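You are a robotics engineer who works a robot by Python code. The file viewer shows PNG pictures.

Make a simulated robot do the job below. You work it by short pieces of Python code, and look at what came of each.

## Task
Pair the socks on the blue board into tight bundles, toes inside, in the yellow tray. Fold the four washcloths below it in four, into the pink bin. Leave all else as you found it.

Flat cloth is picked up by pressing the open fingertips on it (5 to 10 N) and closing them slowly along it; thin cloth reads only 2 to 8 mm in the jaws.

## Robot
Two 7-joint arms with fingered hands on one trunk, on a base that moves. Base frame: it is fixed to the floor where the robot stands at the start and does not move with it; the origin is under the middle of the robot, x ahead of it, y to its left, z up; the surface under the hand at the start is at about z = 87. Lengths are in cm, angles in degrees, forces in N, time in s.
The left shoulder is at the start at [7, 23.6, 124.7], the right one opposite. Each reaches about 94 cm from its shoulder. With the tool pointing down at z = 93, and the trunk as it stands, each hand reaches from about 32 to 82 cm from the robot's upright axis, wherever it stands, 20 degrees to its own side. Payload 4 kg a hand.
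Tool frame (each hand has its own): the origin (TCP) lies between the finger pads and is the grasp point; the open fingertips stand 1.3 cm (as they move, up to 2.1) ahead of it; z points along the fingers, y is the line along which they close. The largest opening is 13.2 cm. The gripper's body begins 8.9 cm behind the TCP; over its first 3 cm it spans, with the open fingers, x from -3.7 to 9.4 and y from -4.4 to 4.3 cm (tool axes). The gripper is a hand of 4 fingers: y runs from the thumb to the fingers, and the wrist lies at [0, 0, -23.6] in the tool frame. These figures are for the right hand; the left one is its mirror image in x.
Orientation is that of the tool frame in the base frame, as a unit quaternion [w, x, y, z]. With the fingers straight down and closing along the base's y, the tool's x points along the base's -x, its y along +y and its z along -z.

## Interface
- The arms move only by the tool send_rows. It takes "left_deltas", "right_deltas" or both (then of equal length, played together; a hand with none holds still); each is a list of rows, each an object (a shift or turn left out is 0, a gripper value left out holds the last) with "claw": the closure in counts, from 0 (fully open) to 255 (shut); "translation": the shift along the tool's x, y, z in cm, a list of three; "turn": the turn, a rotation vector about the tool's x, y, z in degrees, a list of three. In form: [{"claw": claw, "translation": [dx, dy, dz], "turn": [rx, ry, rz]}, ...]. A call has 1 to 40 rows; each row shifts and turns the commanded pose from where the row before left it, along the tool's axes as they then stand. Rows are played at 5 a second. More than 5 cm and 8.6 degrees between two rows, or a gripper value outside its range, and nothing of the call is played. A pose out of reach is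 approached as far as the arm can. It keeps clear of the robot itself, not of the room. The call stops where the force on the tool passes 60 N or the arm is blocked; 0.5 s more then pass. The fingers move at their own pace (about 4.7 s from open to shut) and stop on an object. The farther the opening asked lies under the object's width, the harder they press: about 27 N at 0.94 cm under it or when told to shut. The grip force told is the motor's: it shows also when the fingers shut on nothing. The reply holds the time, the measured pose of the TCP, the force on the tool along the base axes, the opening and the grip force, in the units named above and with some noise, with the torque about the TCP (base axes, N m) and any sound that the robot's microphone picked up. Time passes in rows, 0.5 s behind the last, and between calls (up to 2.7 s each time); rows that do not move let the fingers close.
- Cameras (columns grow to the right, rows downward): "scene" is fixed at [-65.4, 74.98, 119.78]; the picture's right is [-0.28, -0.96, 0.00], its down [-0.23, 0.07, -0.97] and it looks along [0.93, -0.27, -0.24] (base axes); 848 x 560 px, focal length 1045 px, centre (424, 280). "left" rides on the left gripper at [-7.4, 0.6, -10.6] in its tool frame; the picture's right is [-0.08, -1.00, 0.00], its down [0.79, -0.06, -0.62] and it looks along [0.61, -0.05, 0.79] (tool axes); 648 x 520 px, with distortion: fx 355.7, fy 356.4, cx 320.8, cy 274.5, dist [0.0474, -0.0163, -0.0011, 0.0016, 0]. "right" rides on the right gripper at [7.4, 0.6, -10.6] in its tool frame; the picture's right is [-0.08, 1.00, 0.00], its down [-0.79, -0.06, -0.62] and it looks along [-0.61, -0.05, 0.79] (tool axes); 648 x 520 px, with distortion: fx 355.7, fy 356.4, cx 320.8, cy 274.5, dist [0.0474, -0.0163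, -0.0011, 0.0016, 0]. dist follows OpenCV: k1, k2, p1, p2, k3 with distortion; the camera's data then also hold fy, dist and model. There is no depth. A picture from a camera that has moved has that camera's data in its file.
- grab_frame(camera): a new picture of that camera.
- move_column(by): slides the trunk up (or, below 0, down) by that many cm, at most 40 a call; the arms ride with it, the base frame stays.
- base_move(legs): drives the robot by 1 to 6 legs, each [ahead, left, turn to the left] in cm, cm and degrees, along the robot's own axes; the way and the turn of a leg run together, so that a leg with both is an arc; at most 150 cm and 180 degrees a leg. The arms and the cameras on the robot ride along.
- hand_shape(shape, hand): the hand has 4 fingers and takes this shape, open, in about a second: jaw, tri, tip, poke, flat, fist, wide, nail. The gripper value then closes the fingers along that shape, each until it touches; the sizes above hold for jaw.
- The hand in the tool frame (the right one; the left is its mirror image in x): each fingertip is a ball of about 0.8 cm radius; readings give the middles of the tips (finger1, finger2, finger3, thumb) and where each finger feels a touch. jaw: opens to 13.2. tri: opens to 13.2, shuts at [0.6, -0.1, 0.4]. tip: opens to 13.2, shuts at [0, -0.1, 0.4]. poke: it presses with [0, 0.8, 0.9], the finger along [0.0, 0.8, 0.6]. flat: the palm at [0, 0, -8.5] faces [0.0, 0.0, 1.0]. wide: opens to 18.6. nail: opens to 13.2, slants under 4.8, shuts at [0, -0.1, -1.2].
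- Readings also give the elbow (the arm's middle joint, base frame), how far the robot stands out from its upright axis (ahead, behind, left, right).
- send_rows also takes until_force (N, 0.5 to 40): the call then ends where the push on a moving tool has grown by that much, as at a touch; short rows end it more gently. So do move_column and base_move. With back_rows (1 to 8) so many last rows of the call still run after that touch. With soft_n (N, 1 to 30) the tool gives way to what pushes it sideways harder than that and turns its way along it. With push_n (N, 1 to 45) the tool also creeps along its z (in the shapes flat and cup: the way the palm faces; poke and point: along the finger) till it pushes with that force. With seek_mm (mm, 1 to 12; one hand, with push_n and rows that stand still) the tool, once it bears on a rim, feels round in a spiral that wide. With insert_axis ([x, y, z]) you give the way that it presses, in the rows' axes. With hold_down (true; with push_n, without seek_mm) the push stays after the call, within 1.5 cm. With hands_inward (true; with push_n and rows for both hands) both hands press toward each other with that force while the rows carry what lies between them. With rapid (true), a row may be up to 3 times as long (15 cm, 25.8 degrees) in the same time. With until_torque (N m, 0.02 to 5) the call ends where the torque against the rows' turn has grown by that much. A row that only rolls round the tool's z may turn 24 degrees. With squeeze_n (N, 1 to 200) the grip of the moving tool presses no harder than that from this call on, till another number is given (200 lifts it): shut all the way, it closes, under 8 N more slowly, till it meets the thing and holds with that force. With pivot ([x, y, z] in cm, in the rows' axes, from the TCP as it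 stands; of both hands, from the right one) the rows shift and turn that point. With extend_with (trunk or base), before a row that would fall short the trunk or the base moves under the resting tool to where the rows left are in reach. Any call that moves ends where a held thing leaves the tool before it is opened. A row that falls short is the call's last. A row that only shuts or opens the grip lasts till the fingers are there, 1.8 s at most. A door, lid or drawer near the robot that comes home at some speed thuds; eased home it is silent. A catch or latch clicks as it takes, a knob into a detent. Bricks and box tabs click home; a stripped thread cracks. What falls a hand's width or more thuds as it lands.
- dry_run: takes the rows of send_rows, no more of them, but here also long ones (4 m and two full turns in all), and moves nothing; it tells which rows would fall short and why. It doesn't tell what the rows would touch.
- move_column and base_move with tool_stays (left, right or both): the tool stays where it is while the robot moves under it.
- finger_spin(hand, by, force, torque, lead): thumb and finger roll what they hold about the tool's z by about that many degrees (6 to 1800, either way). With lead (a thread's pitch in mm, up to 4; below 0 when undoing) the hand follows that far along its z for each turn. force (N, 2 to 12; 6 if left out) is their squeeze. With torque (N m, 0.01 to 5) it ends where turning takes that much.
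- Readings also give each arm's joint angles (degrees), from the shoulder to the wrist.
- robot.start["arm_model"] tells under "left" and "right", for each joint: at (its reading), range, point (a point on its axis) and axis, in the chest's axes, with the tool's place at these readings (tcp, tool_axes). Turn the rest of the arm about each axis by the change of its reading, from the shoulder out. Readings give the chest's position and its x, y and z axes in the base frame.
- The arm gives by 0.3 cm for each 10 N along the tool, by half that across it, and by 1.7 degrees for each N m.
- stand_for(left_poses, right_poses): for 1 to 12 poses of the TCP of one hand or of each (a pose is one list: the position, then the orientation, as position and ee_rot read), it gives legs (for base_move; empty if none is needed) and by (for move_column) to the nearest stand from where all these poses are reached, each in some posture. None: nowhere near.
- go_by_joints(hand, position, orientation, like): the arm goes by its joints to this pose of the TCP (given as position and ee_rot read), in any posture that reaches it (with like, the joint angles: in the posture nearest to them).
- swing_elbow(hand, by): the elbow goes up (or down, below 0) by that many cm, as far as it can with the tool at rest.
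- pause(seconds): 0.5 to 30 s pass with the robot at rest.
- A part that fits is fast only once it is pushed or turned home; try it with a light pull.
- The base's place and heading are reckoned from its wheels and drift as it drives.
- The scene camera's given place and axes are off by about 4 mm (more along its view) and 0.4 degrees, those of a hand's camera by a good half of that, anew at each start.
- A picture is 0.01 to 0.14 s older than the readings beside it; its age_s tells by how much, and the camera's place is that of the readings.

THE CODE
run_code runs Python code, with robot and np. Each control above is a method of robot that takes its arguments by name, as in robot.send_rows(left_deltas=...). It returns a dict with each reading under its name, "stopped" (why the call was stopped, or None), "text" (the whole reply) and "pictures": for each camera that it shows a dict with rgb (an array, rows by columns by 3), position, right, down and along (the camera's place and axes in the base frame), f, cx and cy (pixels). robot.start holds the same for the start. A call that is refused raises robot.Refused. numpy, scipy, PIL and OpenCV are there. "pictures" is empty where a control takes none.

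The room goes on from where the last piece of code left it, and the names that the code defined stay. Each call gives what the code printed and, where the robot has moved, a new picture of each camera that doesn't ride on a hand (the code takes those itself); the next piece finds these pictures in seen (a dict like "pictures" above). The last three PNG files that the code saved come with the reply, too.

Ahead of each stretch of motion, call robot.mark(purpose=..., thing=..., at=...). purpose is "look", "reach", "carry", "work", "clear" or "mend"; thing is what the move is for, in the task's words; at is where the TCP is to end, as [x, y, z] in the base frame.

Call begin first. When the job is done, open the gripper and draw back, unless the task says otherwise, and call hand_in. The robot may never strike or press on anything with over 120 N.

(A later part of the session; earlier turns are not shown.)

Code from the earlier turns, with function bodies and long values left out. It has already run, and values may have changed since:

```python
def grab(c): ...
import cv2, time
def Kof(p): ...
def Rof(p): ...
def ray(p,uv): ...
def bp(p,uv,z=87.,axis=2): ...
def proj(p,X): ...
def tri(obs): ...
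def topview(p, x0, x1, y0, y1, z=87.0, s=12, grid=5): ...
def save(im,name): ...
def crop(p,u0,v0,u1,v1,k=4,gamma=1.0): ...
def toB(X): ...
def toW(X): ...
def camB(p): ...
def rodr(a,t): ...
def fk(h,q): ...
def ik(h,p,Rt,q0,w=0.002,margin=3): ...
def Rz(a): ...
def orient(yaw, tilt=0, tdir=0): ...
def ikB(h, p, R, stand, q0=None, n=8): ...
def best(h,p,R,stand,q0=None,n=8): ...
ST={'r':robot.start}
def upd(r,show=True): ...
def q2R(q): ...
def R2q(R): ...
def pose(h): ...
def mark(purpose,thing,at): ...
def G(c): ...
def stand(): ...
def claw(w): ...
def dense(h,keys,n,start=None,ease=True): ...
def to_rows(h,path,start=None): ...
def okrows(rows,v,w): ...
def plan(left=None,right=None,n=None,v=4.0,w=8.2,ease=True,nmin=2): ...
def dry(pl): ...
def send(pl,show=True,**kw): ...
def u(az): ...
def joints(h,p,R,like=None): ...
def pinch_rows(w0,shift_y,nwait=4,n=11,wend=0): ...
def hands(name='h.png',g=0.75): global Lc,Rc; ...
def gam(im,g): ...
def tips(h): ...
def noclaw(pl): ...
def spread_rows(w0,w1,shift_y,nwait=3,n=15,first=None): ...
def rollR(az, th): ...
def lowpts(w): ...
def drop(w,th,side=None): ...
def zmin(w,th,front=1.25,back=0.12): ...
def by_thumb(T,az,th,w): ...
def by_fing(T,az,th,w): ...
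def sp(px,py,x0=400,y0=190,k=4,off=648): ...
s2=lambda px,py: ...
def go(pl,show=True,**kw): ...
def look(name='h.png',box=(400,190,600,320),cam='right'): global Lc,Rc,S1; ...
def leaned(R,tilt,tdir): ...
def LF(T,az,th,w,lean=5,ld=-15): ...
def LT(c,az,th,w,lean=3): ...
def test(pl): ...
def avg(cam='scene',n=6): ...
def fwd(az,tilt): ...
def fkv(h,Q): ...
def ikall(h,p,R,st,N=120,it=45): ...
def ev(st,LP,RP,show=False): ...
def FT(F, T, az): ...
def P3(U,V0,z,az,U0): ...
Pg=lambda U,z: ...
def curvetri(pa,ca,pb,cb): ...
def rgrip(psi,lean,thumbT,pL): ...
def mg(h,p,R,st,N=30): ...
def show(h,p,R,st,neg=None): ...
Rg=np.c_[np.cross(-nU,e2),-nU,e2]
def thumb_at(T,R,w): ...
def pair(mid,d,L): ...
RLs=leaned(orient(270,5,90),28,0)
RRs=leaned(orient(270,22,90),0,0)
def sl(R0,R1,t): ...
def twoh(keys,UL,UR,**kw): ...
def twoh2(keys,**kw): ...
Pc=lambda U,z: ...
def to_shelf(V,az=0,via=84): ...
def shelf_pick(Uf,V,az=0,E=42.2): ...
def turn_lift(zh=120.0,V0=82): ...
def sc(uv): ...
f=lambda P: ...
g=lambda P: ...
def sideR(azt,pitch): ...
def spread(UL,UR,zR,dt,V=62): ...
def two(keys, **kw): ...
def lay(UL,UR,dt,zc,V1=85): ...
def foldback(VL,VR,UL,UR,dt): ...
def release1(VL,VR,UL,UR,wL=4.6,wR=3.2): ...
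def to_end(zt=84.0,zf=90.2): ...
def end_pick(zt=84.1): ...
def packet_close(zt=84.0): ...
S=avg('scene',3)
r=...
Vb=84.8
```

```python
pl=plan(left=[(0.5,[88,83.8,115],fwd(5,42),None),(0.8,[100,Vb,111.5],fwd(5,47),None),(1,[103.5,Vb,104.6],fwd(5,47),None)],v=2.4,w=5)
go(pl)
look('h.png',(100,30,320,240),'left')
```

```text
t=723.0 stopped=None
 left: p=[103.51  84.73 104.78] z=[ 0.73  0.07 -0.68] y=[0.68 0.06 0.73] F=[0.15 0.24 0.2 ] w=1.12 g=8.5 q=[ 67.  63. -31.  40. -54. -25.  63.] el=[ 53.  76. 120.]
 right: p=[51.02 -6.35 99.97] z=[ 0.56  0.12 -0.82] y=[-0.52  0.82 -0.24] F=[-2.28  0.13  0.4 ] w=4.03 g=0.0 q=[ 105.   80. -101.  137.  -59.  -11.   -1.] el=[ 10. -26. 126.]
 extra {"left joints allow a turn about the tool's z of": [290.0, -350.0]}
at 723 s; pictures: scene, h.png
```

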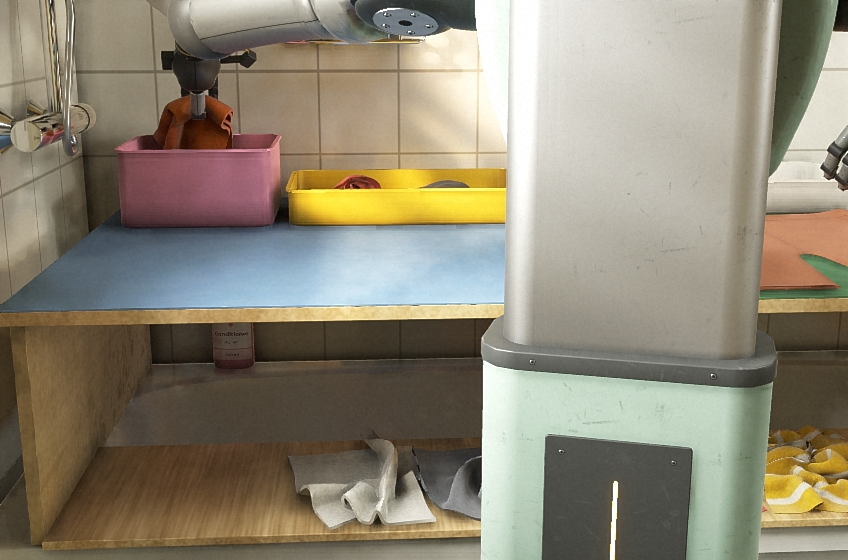

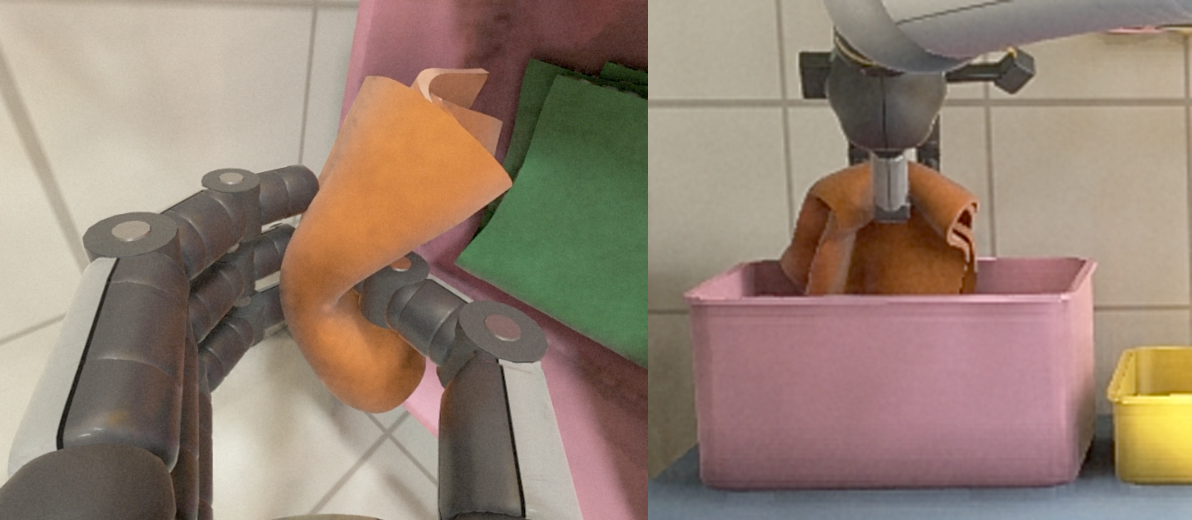

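```python
def bin_lay(dz,Vb):
    return plan(left=[(0.3,[102.0,Vb,98.5+dz],fwd(5,45),None),(0.63,[98.8,Vb,96.2+dz],fwd(5,38),None),(1,[95.2,Vb,93.3+dz],fwd(5,25),None)],v=1.5,w=4)
pl=bin_lay(2.5,Vb);print(len(pl['left_deltas']),test(pl))
go(pl)
look('h.png',(100,30,320,240),'left')
```

```text
11 (True, 'every row is in reach')
t=725.7 stopped=None
 left: p=[95.26 84.84 95.67] z=[ 0.42  0.03 -0.91] y=[0.9  0.07 0.42] F=[0.8  0.58 0.8 ] w=0.99 g=9.1 q=[ 74.  59. -34.  24. -71. -32.  60.] el=[ 55.  74. 121.]
 right: p=[51.06 -6.36 99.97] z=[ 0.56  0.12 -0.82] y=[-0.52  0.82 -0.24] F=[-2.26  0.54  0.4 ] w=4.03 g=0.1 q=[ 105.   80. -101.  137.  -59.  -11.   -1.] el=[ 10. -26. 126.]
 extra {"left joints allow a turn about the tool's z of": [280.0, -350.0]}
at 726 s; pictures: scene, h.png
```

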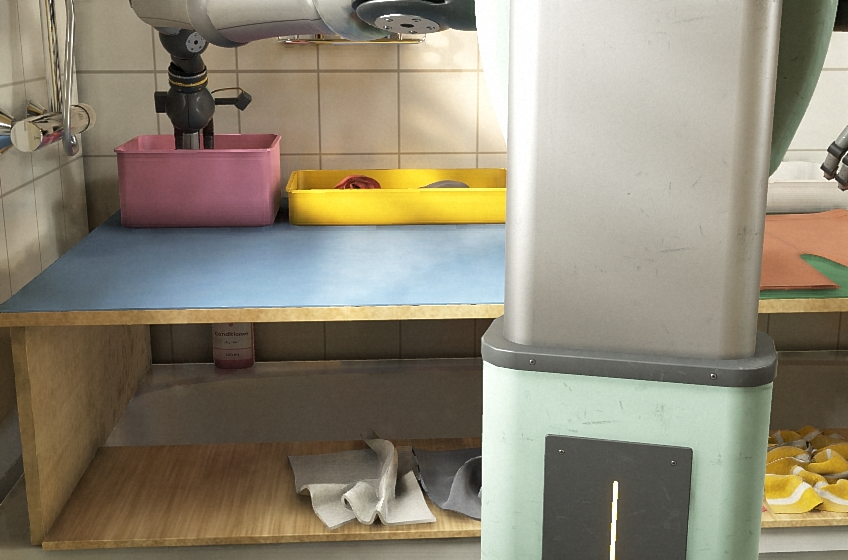

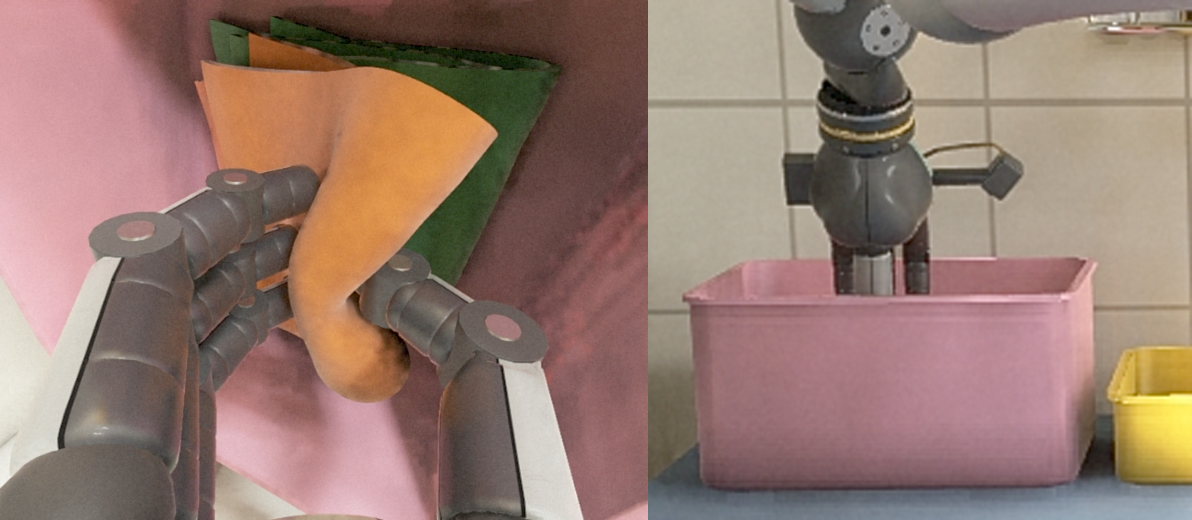

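```python
def bin_release():
    p,R=pose('left')
    mark('clear','washcloth in the pink bin',p+np.array([-4.6,0,12]))
    k=[(0.42,p+np.array([-0.3,0,0.6]),R,claw(2.9)),(0.62,p+np.array([-1.1,0,3.0]),R,claw(3.3)),(0.8,p+np.array([-2.6,0,6.7]),R,None),(1,p+np.array([-4.6,0,12]),fwd(5,28),None)]
    pl=plan(left=k,v=1.8,w=4,nmin=14,ease=False)
    go(pl,squeeze_n=12)
bin_release()
look('h.png',(100,30,320,240),'left')
```

```text
t=730.3 stopped=None
 left: p=[ 90.61  84.82 107.72] z=[ 0.47  0.04 -0.88] y=[0.88 0.08 0.47] F=[0.41 0.5  0.9 ] w=2.98 g=0.1 q=[ 91.  74. -62.  53. -84. -17.  87.] el=[ 49.  80. 126.]
 right: p=[51.06 -6.35 99.98] z=[ 0.56  0.12 -0.82] y=[-0.52  0.82 -0.24] F=[-2.22  0.34  0.7 ] w=4.03 g=0.0 q=[ 105.   80. -102.  137.  -59.  -11.   -1.] el=[ 10. -26. 126.]
 extra {"left joints allow a turn about the tool's z of": [260.0, -80.0]}
at 730 s; pictures: scene, h.png
```

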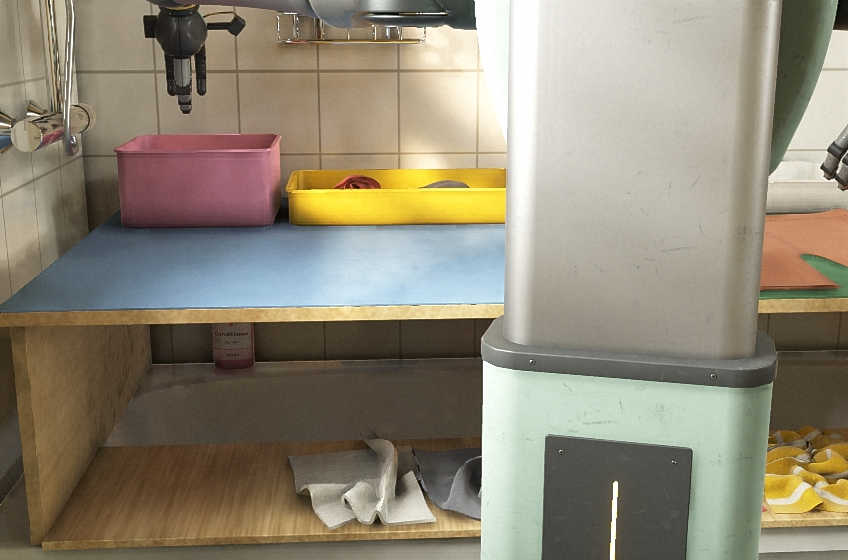

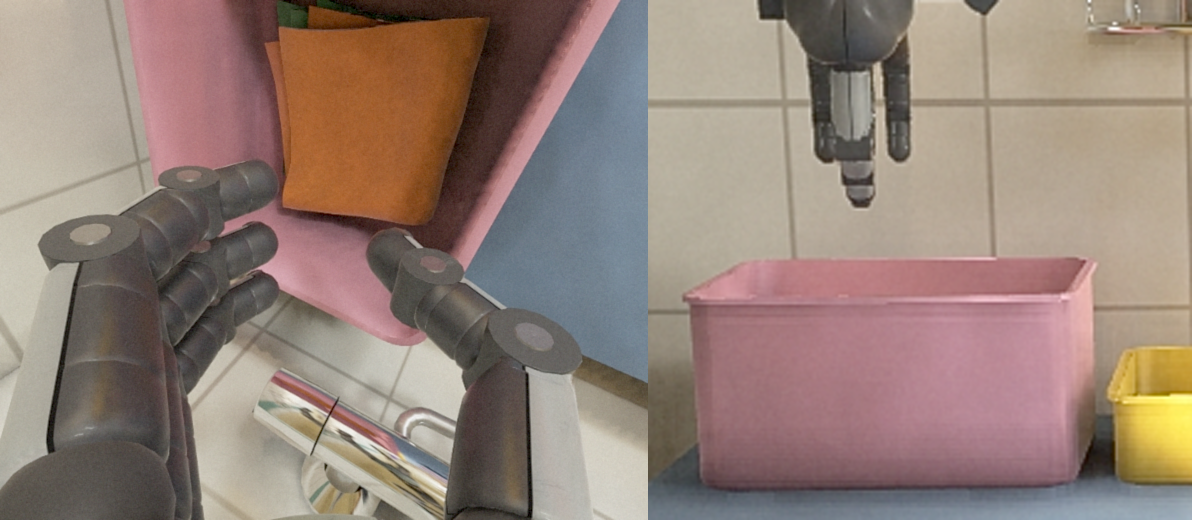

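```python
Lbin2=G('left')
mark('reach','white washcloth on the shelf',[40,62,58])
go(plan(left=[(0.35,[81,84.3,109],fwd(5,32),None),(1,[65,83,106],fwd(5,38),claw(4.2))],v=4,w=6))
r=upd(robot.base_move(legs=[[0,0,73.8]],tool_stays='left'))
print(stand())
S=avg('scene',6)
save(crop(S,270,415,570,545,k=5,gamma=0.8),'s.png')
for uv in [(330,528),(436,521),(289,458),(486,520),(550,516),(414,449)]:
    print(uv,bp(S,sc(uv),56.9).round(1))
```

```text
t=733.3 stopped=None
 left: p=[ 64.92  83.05 105.93] z=[ 0.61  0.06 -0.79] y=[0.79 0.06 0.61] F=[0.41 0.5  0.8 ] w=4.06 g=0.1 q=[ 85. 129. -74. 126. -63.  -4. 112.] el=[ 18.  87. 127.]
 right: p=[51.03 -6.38 99.99] z=[ 0.56  0.12 -0.82] y=[-0.52  0.82 -0.24] F=[-2.41 -0.21  0.7 ] w=4.03 g=0.1 q=[ 105.   79. -102.  137.  -59.  -11.   -1.] el=[ 10. -26. 126.]
 extra {"left joints allow a turn about the tool's z of": [290.0, -60.0]}
t=744.0 stopped=None
 left: p=[ 65.3   82.75 105.91] z=[ 0.61  0.06 -0.79] y=[0.79 0.06 0.61] F=[-0.52  0.5   1.2 ] w=4.06 g=0.1 q=[ 90.   5. -76.  65. -65. -12.  94.] el=[ 18.  81. 125.]
 right: p=[62.09 58.06 99.87] z=[ 0.05  0.57 -0.82] y=[-0.93 -0.27 -0.24] F=[-0.56 -2.17  0.6 ] w=4.03 g=0.2 q=[ 104.   80. -102.  137.  -58.  -12.   -1.] el=[ 69.  13. 126.]
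(np.float64(13.144201500240703), np.float64(33.33588407288863), np.float64(54.7), 124.58)
(330, 528) [41.6 62.6 56.9]
(436, 521) [42.5 49.  56.9]
(289, 458) [63.7 68.8 56.9]
(486, 520) [42.3 42.6 56.9]
(550, 516) [42.9 34.1 56.9]
(414, 449) [65.7 50.3 56.9]
at 744 s; pictures: scene, s.png
```

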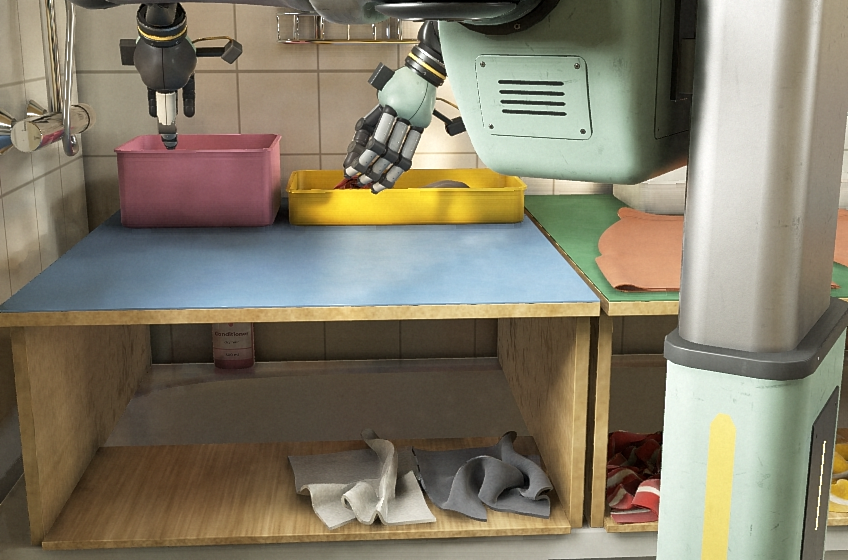

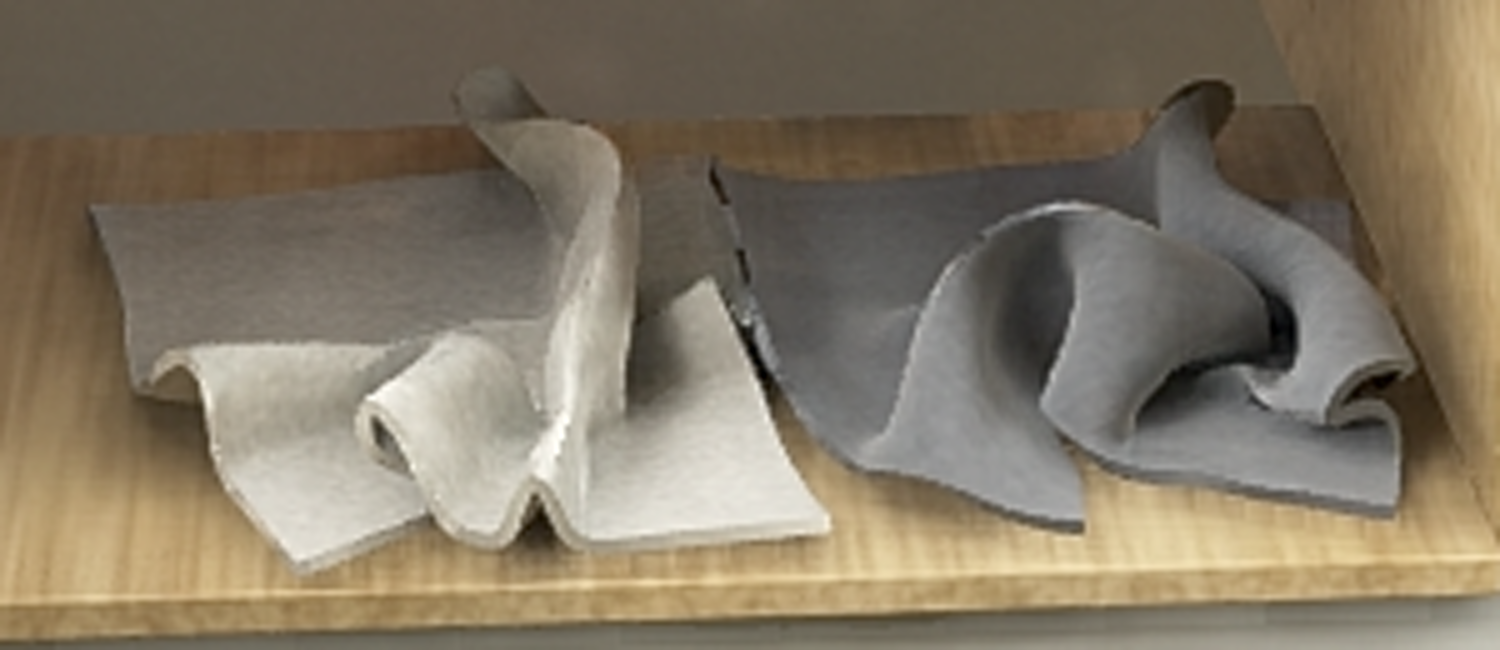

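```python
pl=to_shelf(64,az=-8);print(len(pl['left_deltas']),test(pl))
go(pl)
Lc=G('left')
save(np.hstack([cv2.resize(gam(Lc['rgb'],0.75),(897,720)),cv2.resize(topview(Lc,38,58,50,70,56.9,s=36,grid=2),(720,720))]),'h.png')
```

```text
35 (True, 'every row is in reach')
t=751.9 stopped=None
 left: p=[37.87 64.02 63.01] z=[ 0.63 -0.09 -0.77] y=[ 0.76 -0.11  0.64] F=[-0.47  0.31  1.4 ] w=4.43 g=0.0 q=[ 31.  36. -88.  98. -11. -27.  44.] el=[-7. 75. 98.]
 right: p=[62.06 58.05 99.94] z=[ 0.05  0.57 -0.82] y=[-0.93 -0.27 -0.24] F=[-1.03 -2.37  0.5 ] w=4.03 g=0.1 q=[ 106.   80. -103.  137.  -58.  -11.   -1.] el=[ 69.  13. 126.]
 extra {"left joints allow a turn about the tool's z of": [250.0, -190.0]}
at 752 s; pictures: scene, h.png
```

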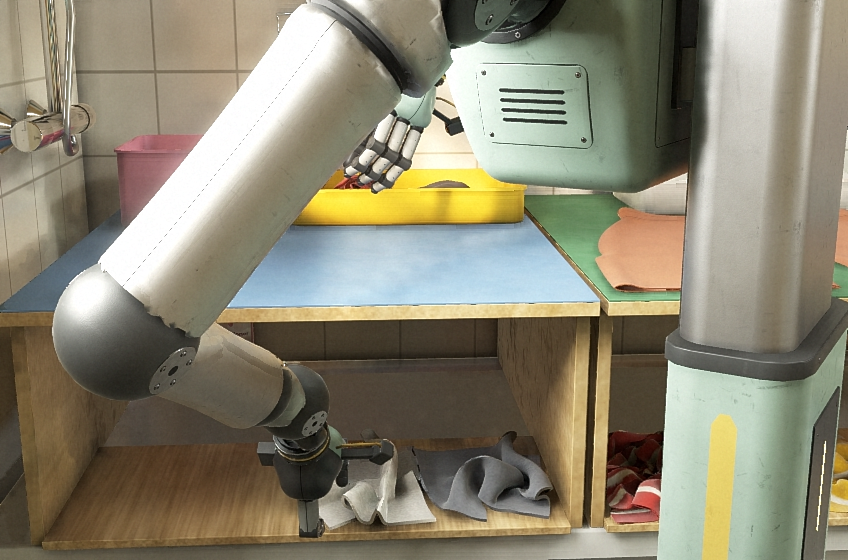

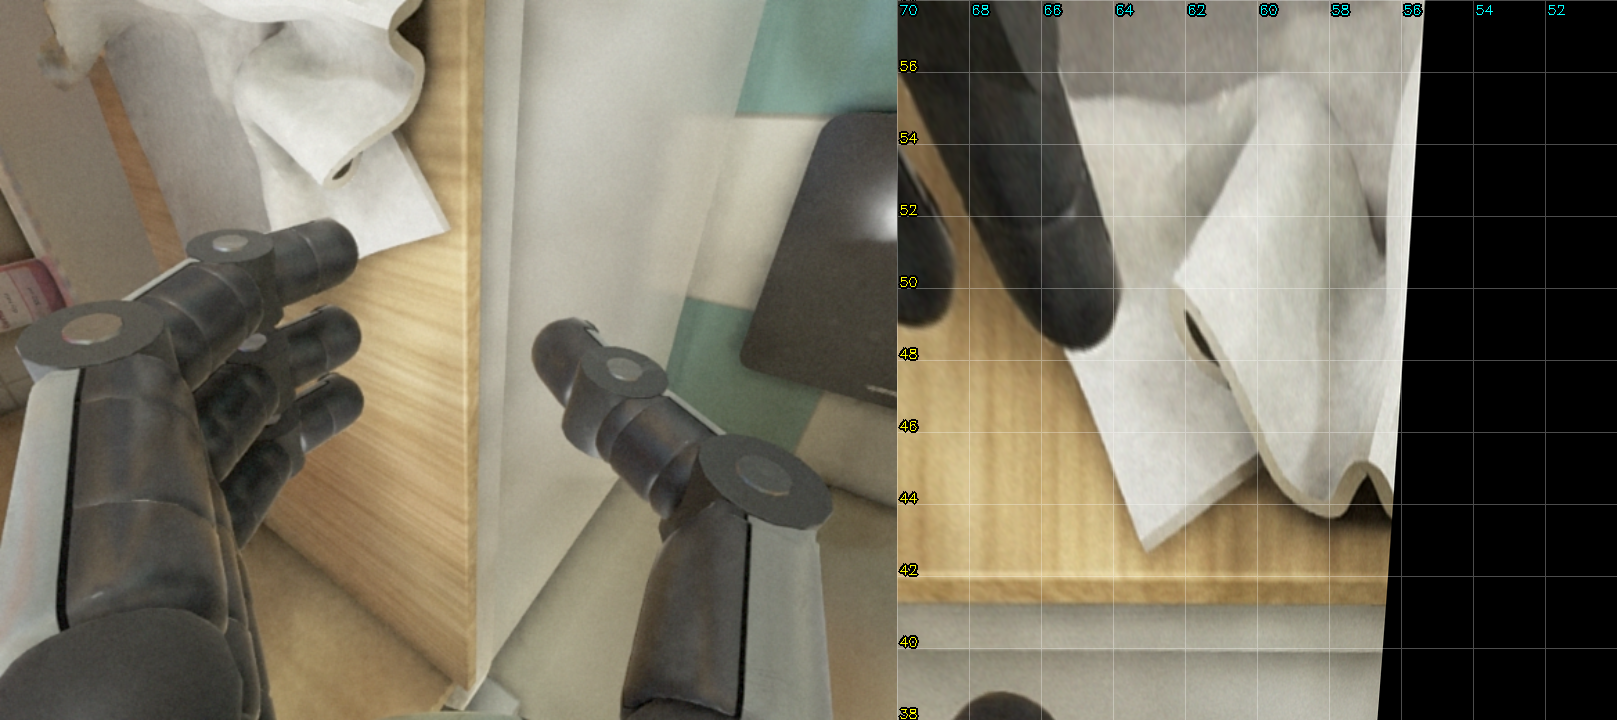

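```python
print('corner',tri([(Lc,(324,167)),(S,sc((330.3,528.5)))]))
print('loop',tri([(Lc,(237,131)),(S,sc((342.5,496)))]))
print('loop low',tri([(Lc,(258,125)),(S,sc((346,508)))]))
print('dip',tri([(Lc,(305,55)),(S,sc((368,524)))]))
print(RLs,RRs,Rg)
save(crop(Lc,140,0,380,220,k=4,gamma=1.3),'h.png')
```

```text
corner (array([42.79, 62.91, 56.49]), [0.4484453906585144, 0.4484453906585087])
loop (array([46.45, 61.18, 59.12]), [0.30616509875712916, 0.3061650987571297])
loop low (array([46.55, 60.96, 57.46]), [0.5259354174062324, 0.5259354174062235])
dip (array([44.79, 57.99, 55.66]), [0.3025915381970996, 0.3025915381970883])
[[ 0.88  0.04  0.47]
 [-0.   -1.    0.09]
 [ 0.47 -0.08 -0.88]] [[ 1.   -0.    0.  ]
 [-0.   -0.93  0.37]
 [-0.   -0.37 -0.93]] [[ 0.   -1.    0.  ]
 [-0.48 -0.    0.88]
 [-0.88 -0.   -0.48]]
at 752 s; pictures: h.png
```

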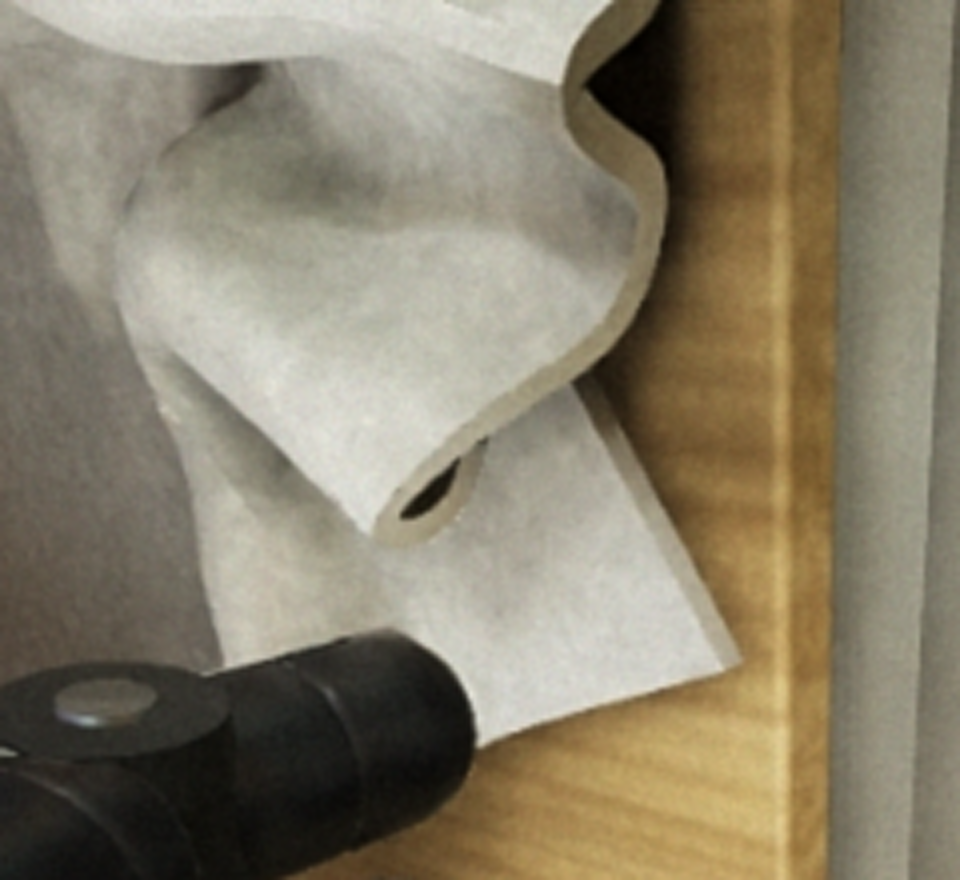

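```python
mark('reach','white washcloth, front right corner',[42,52.3,56.5])
pl=plan(left=[(0.5,[37.5,57.5,63.3],fwd(0,40),None),(1,[38.5,52,62.6],fwd(6,39),claw(4.6))],v=2.6,w=5)
print(len(pl['left_deltas']),test(pl))
go(pl)
Lc=G('left')
save(np.hstack([cv2.resize(gam(Lc['rgb'],0.9),(897,720)),cv2.resize(topview(Lc,38,58,42,62,56.9,s=36,grid=2),(720,720))]),'h.png')
```

```text
7 (True, 'every row is in reach')
t=753.8 stopped=None
 left: p=[38.52 51.98 62.58] z=[ 0.63  0.07 -0.78] y=[0.77 0.09 0.63] F=[-0.34  0.13  1.1 ] w=4.46 g=0.2 q=[ 18.  24. -95. 100.  19. -46.  33.] el=[-6. 67. 92.]
 right: p=[62.08 58.04 99.93] z=[ 0.05  0.57 -0.82] y=[-0.93 -0.27 -0.24] F=[-1.08 -2.58  0.6 ] w=4.03 g=0.1 q=[ 106.   80. -103.  137.  -59.  -11.   -1.] el=[ 69.  13. 126.]
 extra {"left joints allow a turn about the tool's z of": [270.0, -200.0]}
at 754 s; pictures: scene, h.png
```

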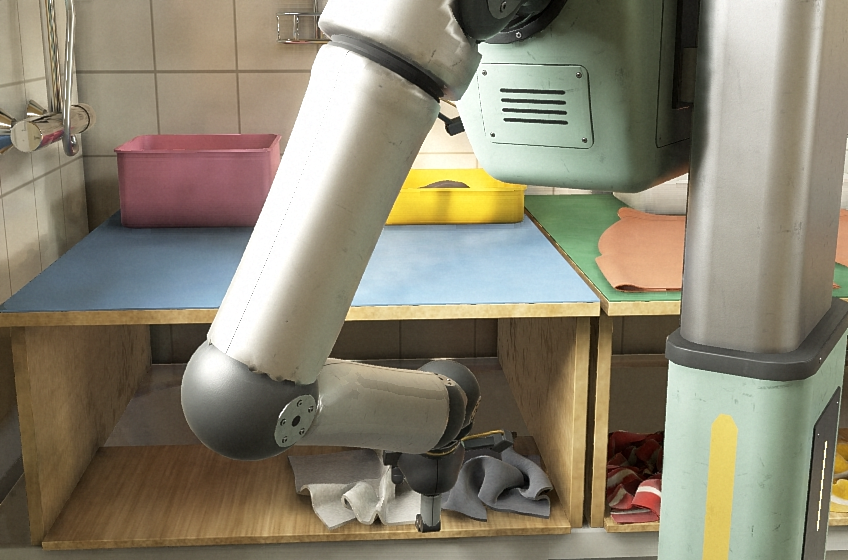

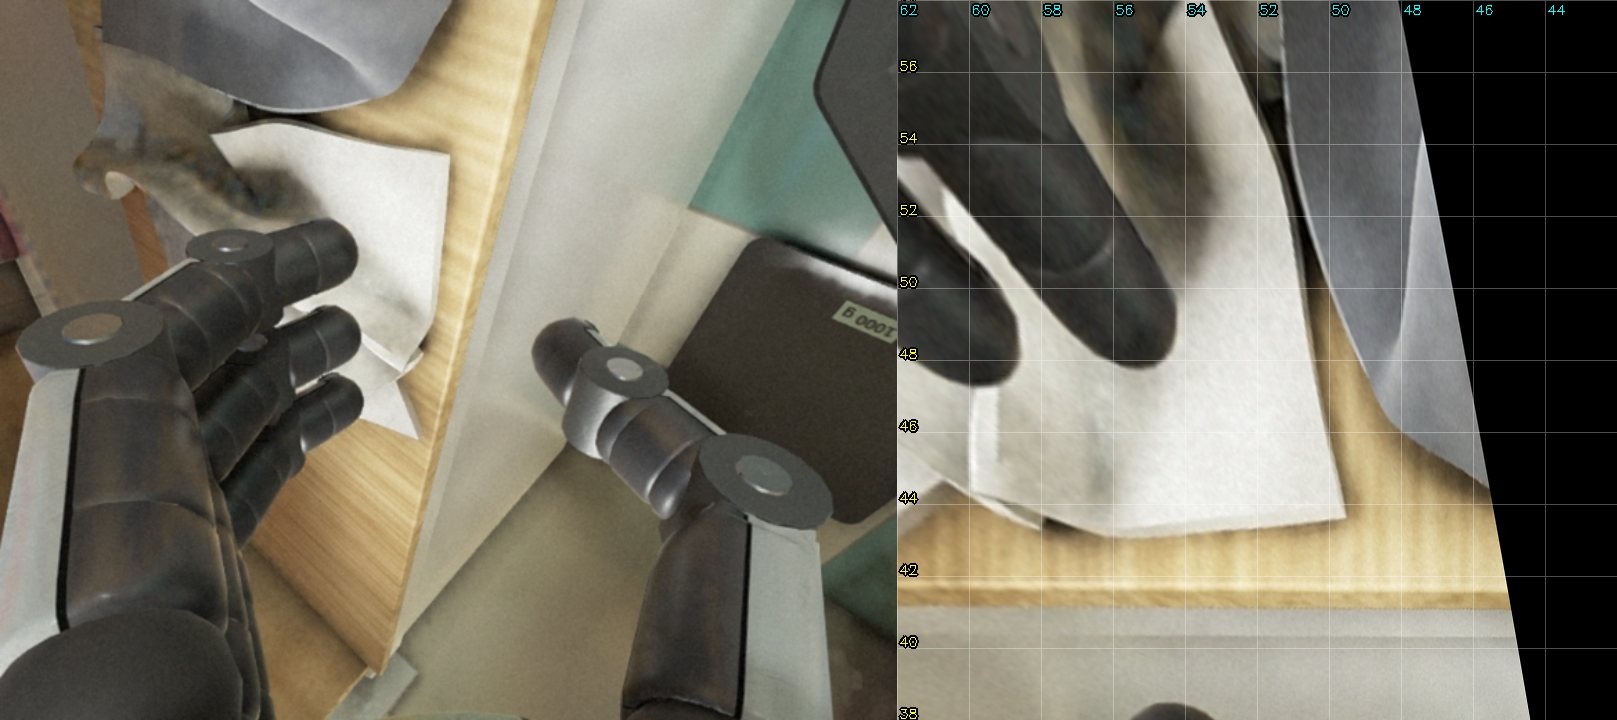

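```python
ok=shelf_pick(46.1,52.8,az=6,E=42.0)
print(ok,tips('left'))
```

```text
touch 57.632956513103125 stopped in row 7 (left hand): the force on the tool changed by as much as was asked; the commanded pose now lies on the row's line, as far along as the tool got [-0.7 -0.1  3. ]
[[42.46 50.11 57.65]
 [42.32 52.33 57.69]
 [42.1  54.7  57.69]
 [40.93 52.25 55.04]]
t=763.5 stopped=None
 left: p=[40.28 52.24 57.29] z=[ 0.93  0.09 -0.36] y=[0.36 0.04 0.93] F=[-1.37 -0.29  4.1 ] w=0.0 g=6.0 q=[  9.  15. -99.  65.  42.   4.  34.] el=[-4. 60. 90.]
 right: p=[62.06 58.04 99.95] z=[ 0.05  0.57 -0.82] y=[-0.93 -0.27 -0.24] F=[-0.93 -2.35  0.6 ] w=4.03 g=0.1 q=[ 106.   79. -103.  137.  -58.  -11.   -1.] el=[ 69.  13. 126.]
 extra {'left_mean force': [-0.48, 0.07, 2.17], 'right_mean force': [-1.51, -2.15, 0.66], "left joints allow a turn about the tool's z of": [230.0, -200.0]}
True [[41.3  50.07 57.43]
 [41.29 52.36 57.97]
 [40.73 54.59 57.32]
 [40.55 52.3  56.26]]
at 764 s; pictures: scene, h0.png, h.png
```

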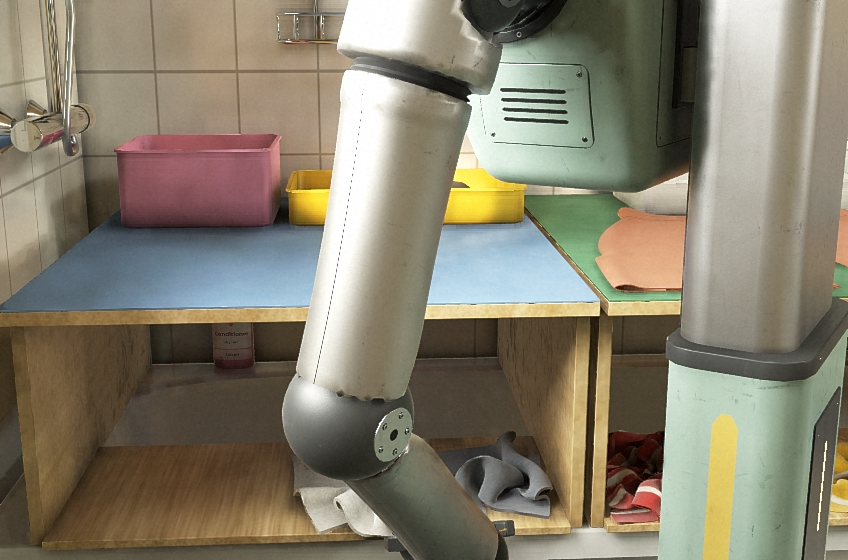

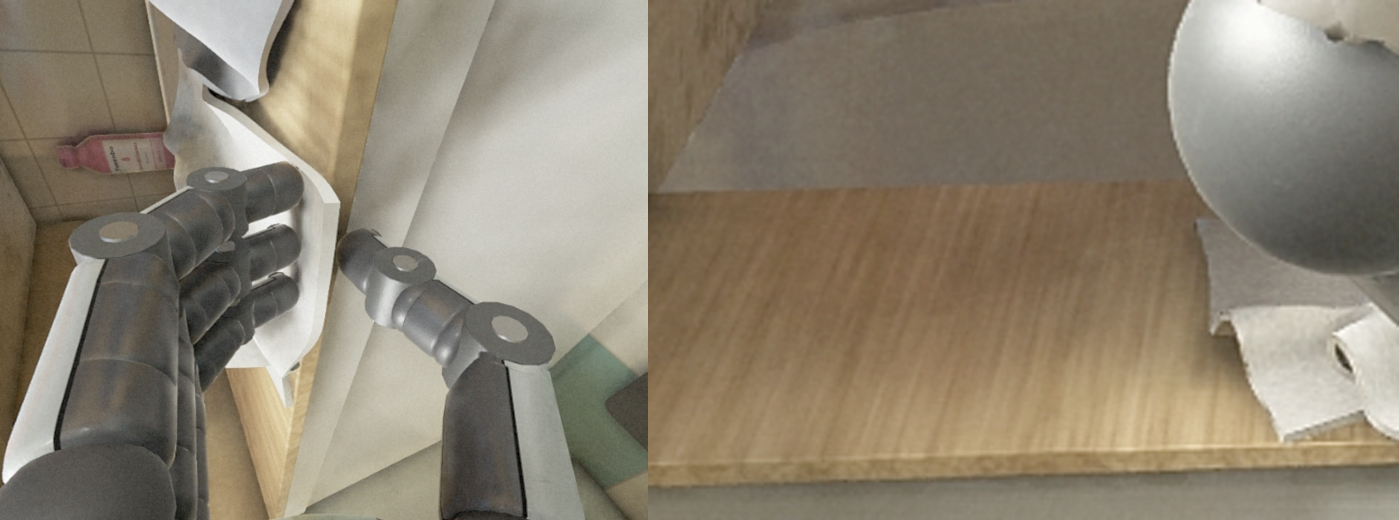

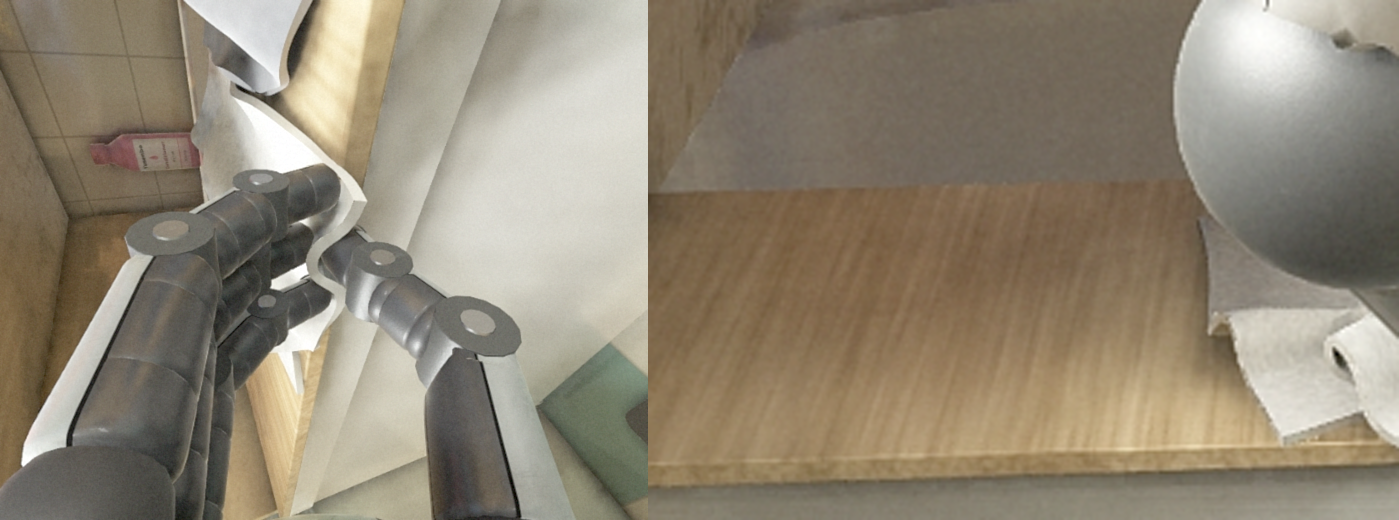

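```python
mark('carry','white washcloth up to the board',[52,77,120])
pl=plan(left=[(0.22,[38.3,53.8,63],fwd(5,55),None),(0.58,[33.8,65,73.5],fwd(5,44),None),(1,[32,81,80.5],fwd(5,40),None)],v=2.4,w=5)
print(len(pl['left_deltas']),test(pl))
go(pl)
look('h.png',(130,330,570,560),'left')
```

```text
28 (True, 'every row is in reach')
t=770.5 stopped=None
 left: p=[32.08 81.   80.41] z=[ 0.64  0.06 -0.77] y=[0.77 0.07 0.64] F=[-0.47  0.31  1.2 ] w=0.0 g=8.4 q=[ 48.  59. -79. 118. -32. -25.  72.] el=[-16.  82. 111.]
 right: p=[62.01 58.09 99.95] z=[ 0.05  0.57 -0.82] y=[-0.93 -0.27 -0.24] F=[-0.77 -2.62  0.7 ] w=4.03 g=0.1 q=[ 106.   80. -103.  137.  -58.  -11.   -1.] el=[ 69.  13. 126.]
 extra {"left joints allow a turn about the tool's z of": [250.0, -100.0]}
at 771 s; pictures: scene, h.png
```

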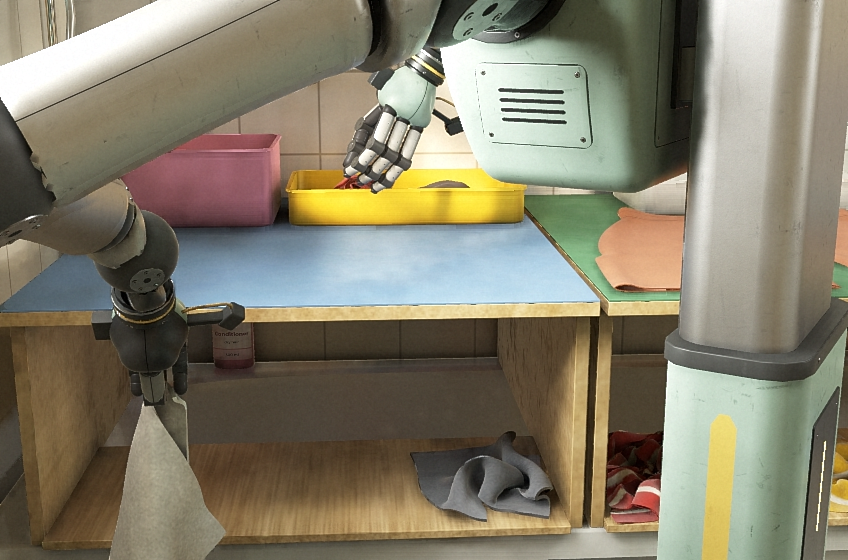

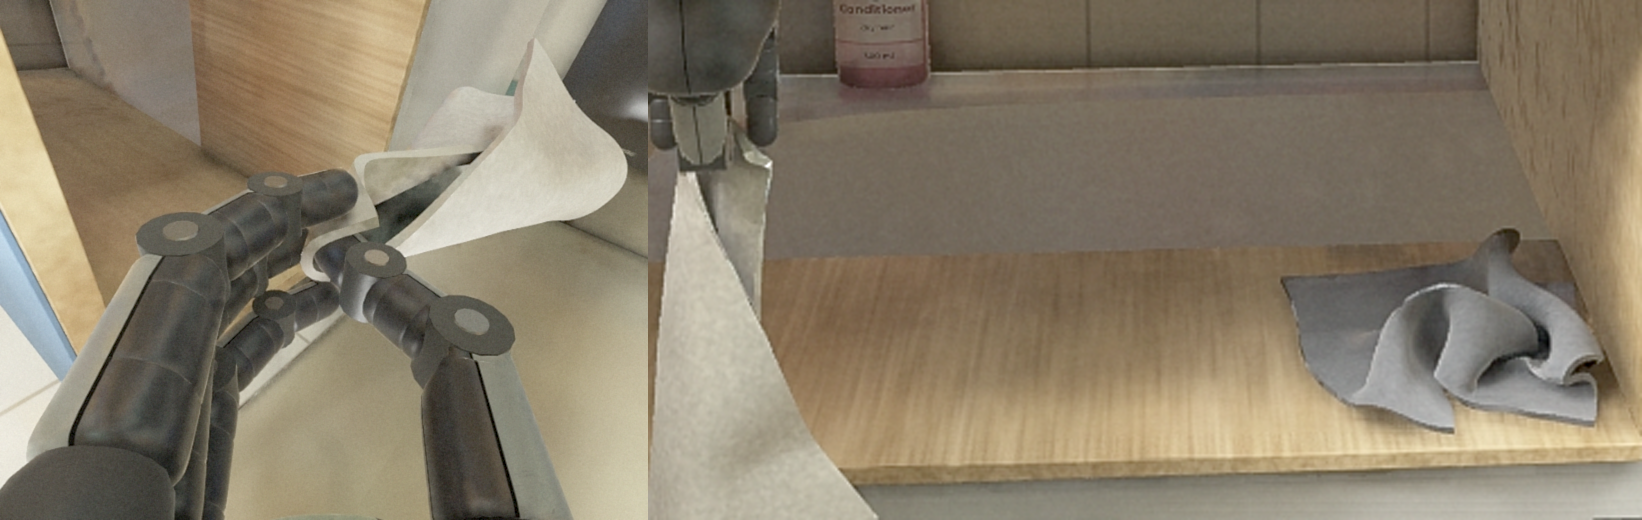

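```python
Lc=G('left');S=G('scene')
print('D',tri([(Lc,(535,40)),(S,sc((225,532)))]))
r=upd(robot.move_column(by=18.5));print(stand())
def turn_lift2(zh,V0,Rh,hang=(52,77),rt=None):
    return plan(left=[(0.3,[31,V0,110],leaned(orient(-58),20,0),None),(0.62,[35,(V0+77)/2,zh],leaned(orient(-130),16,25),None),(1,[*hang,zh],Rh,None)],
        right=rt or [(0.5,[62,57,108],leaned(orient(190),45,88),None),(1,[57,57.5,102.5],Rg,claw(4))],v=3,w=8.4,ease=False)
for Rh in (leaned(orient(150),38,25),leaned(orient(150),28,0)):
    pl=turn_lift2(121,81,Rh);print(len(pl['left_deltas']),test(pl))
```

```text
D (array([32.83, 74.91, 61.37]), [0.35353659846251023, 0.3535365984625244])
t=776.8 stopped=None
 left: p=[32.16 81.02 98.85] z=[ 0.64  0.06 -0.77] y=[0.77 0.07 0.64] F=[-0.43  0.11  1.3 ] w=0.0 g=8.2 q=[ 49.  59. -79. 118. -31. -24.  72.] el=[-16.  82. 129.]
 right: p=[ 62.05  58.09 118.38] z=[ 0.05  0.57 -0.82] y=[-0.93 -0.27 -0.24] F=[-0.61 -2.38  0.6 ] w=4.03 g=0.0 q=[ 105.   80. -102.  137.  -59.  -11.   -1.] el=[ 69.  13. 144.]
(np.float64(13.153979332608293), np.float64(33.33798025851767), np.float64(54.7), 142.46)
28 (True, 'every row is in reach')
28 (True, 'every row is in reach')
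at 777 s; pictures: scene
```

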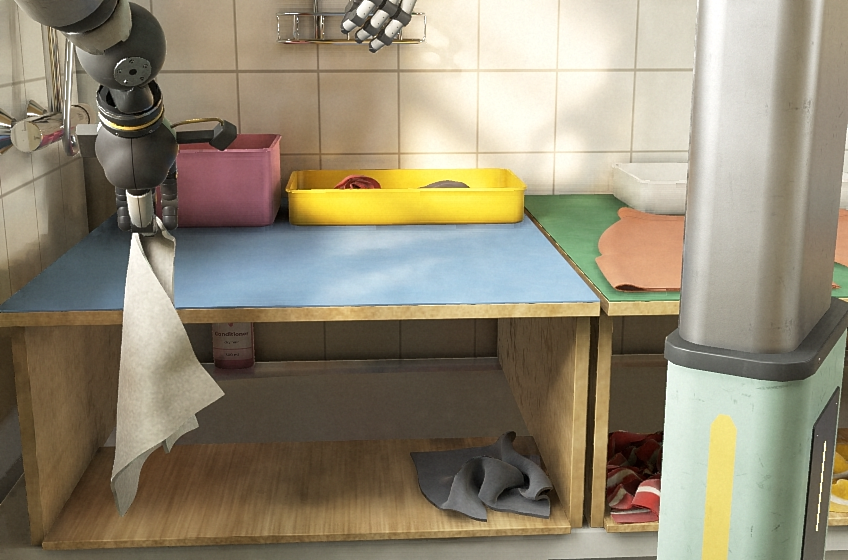

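```python
pl=turn_lift2(121,81,leaned(orient(150),38,25))
go(pl)
upd(robot.pause(seconds=1.0),False)
S=avg('scene',3);Rc=G('right');Lc=G('left')
save(np.hstack([gam(Lc['rgb'],0.8),gam(Rc['rgb'],0.8)]),'h.png')
save(crop(S,100,0,420,300,k=3,gamma=0.85),'s.png')
```

```text
t=786.8 stopped=None
 left: p=[ 51.93  76.96 121.1 ] z=[ 0.56  0.26 -0.79] y=[-0.75  0.55 -0.36] F=[-0.55  0.19  0.8 ] w=0.0 g=8.0 q=[ 114.   16. -111.  110.  -52.  -17.  -81.] el=[ 11.  82. 156.]
 right: p=[ 57.04  57.53 102.56] z=[ 0.    0.88 -0.48] y=[-1.  0.  0.] F=[-1.32 -2.43  0.7 ] w=4.03 g=0.0 q=[  60.   79. -122.  127.   28.  -14.  -35.] el=[ 68.  12. 136.]
 extra {"left joints allow a turn about the tool's z of": [110.0, -260.0], "right joints allow a turn about the tool's z of": [200.0, -140.0]}
at 789 s; pictures: scene, h.png, s.png
```

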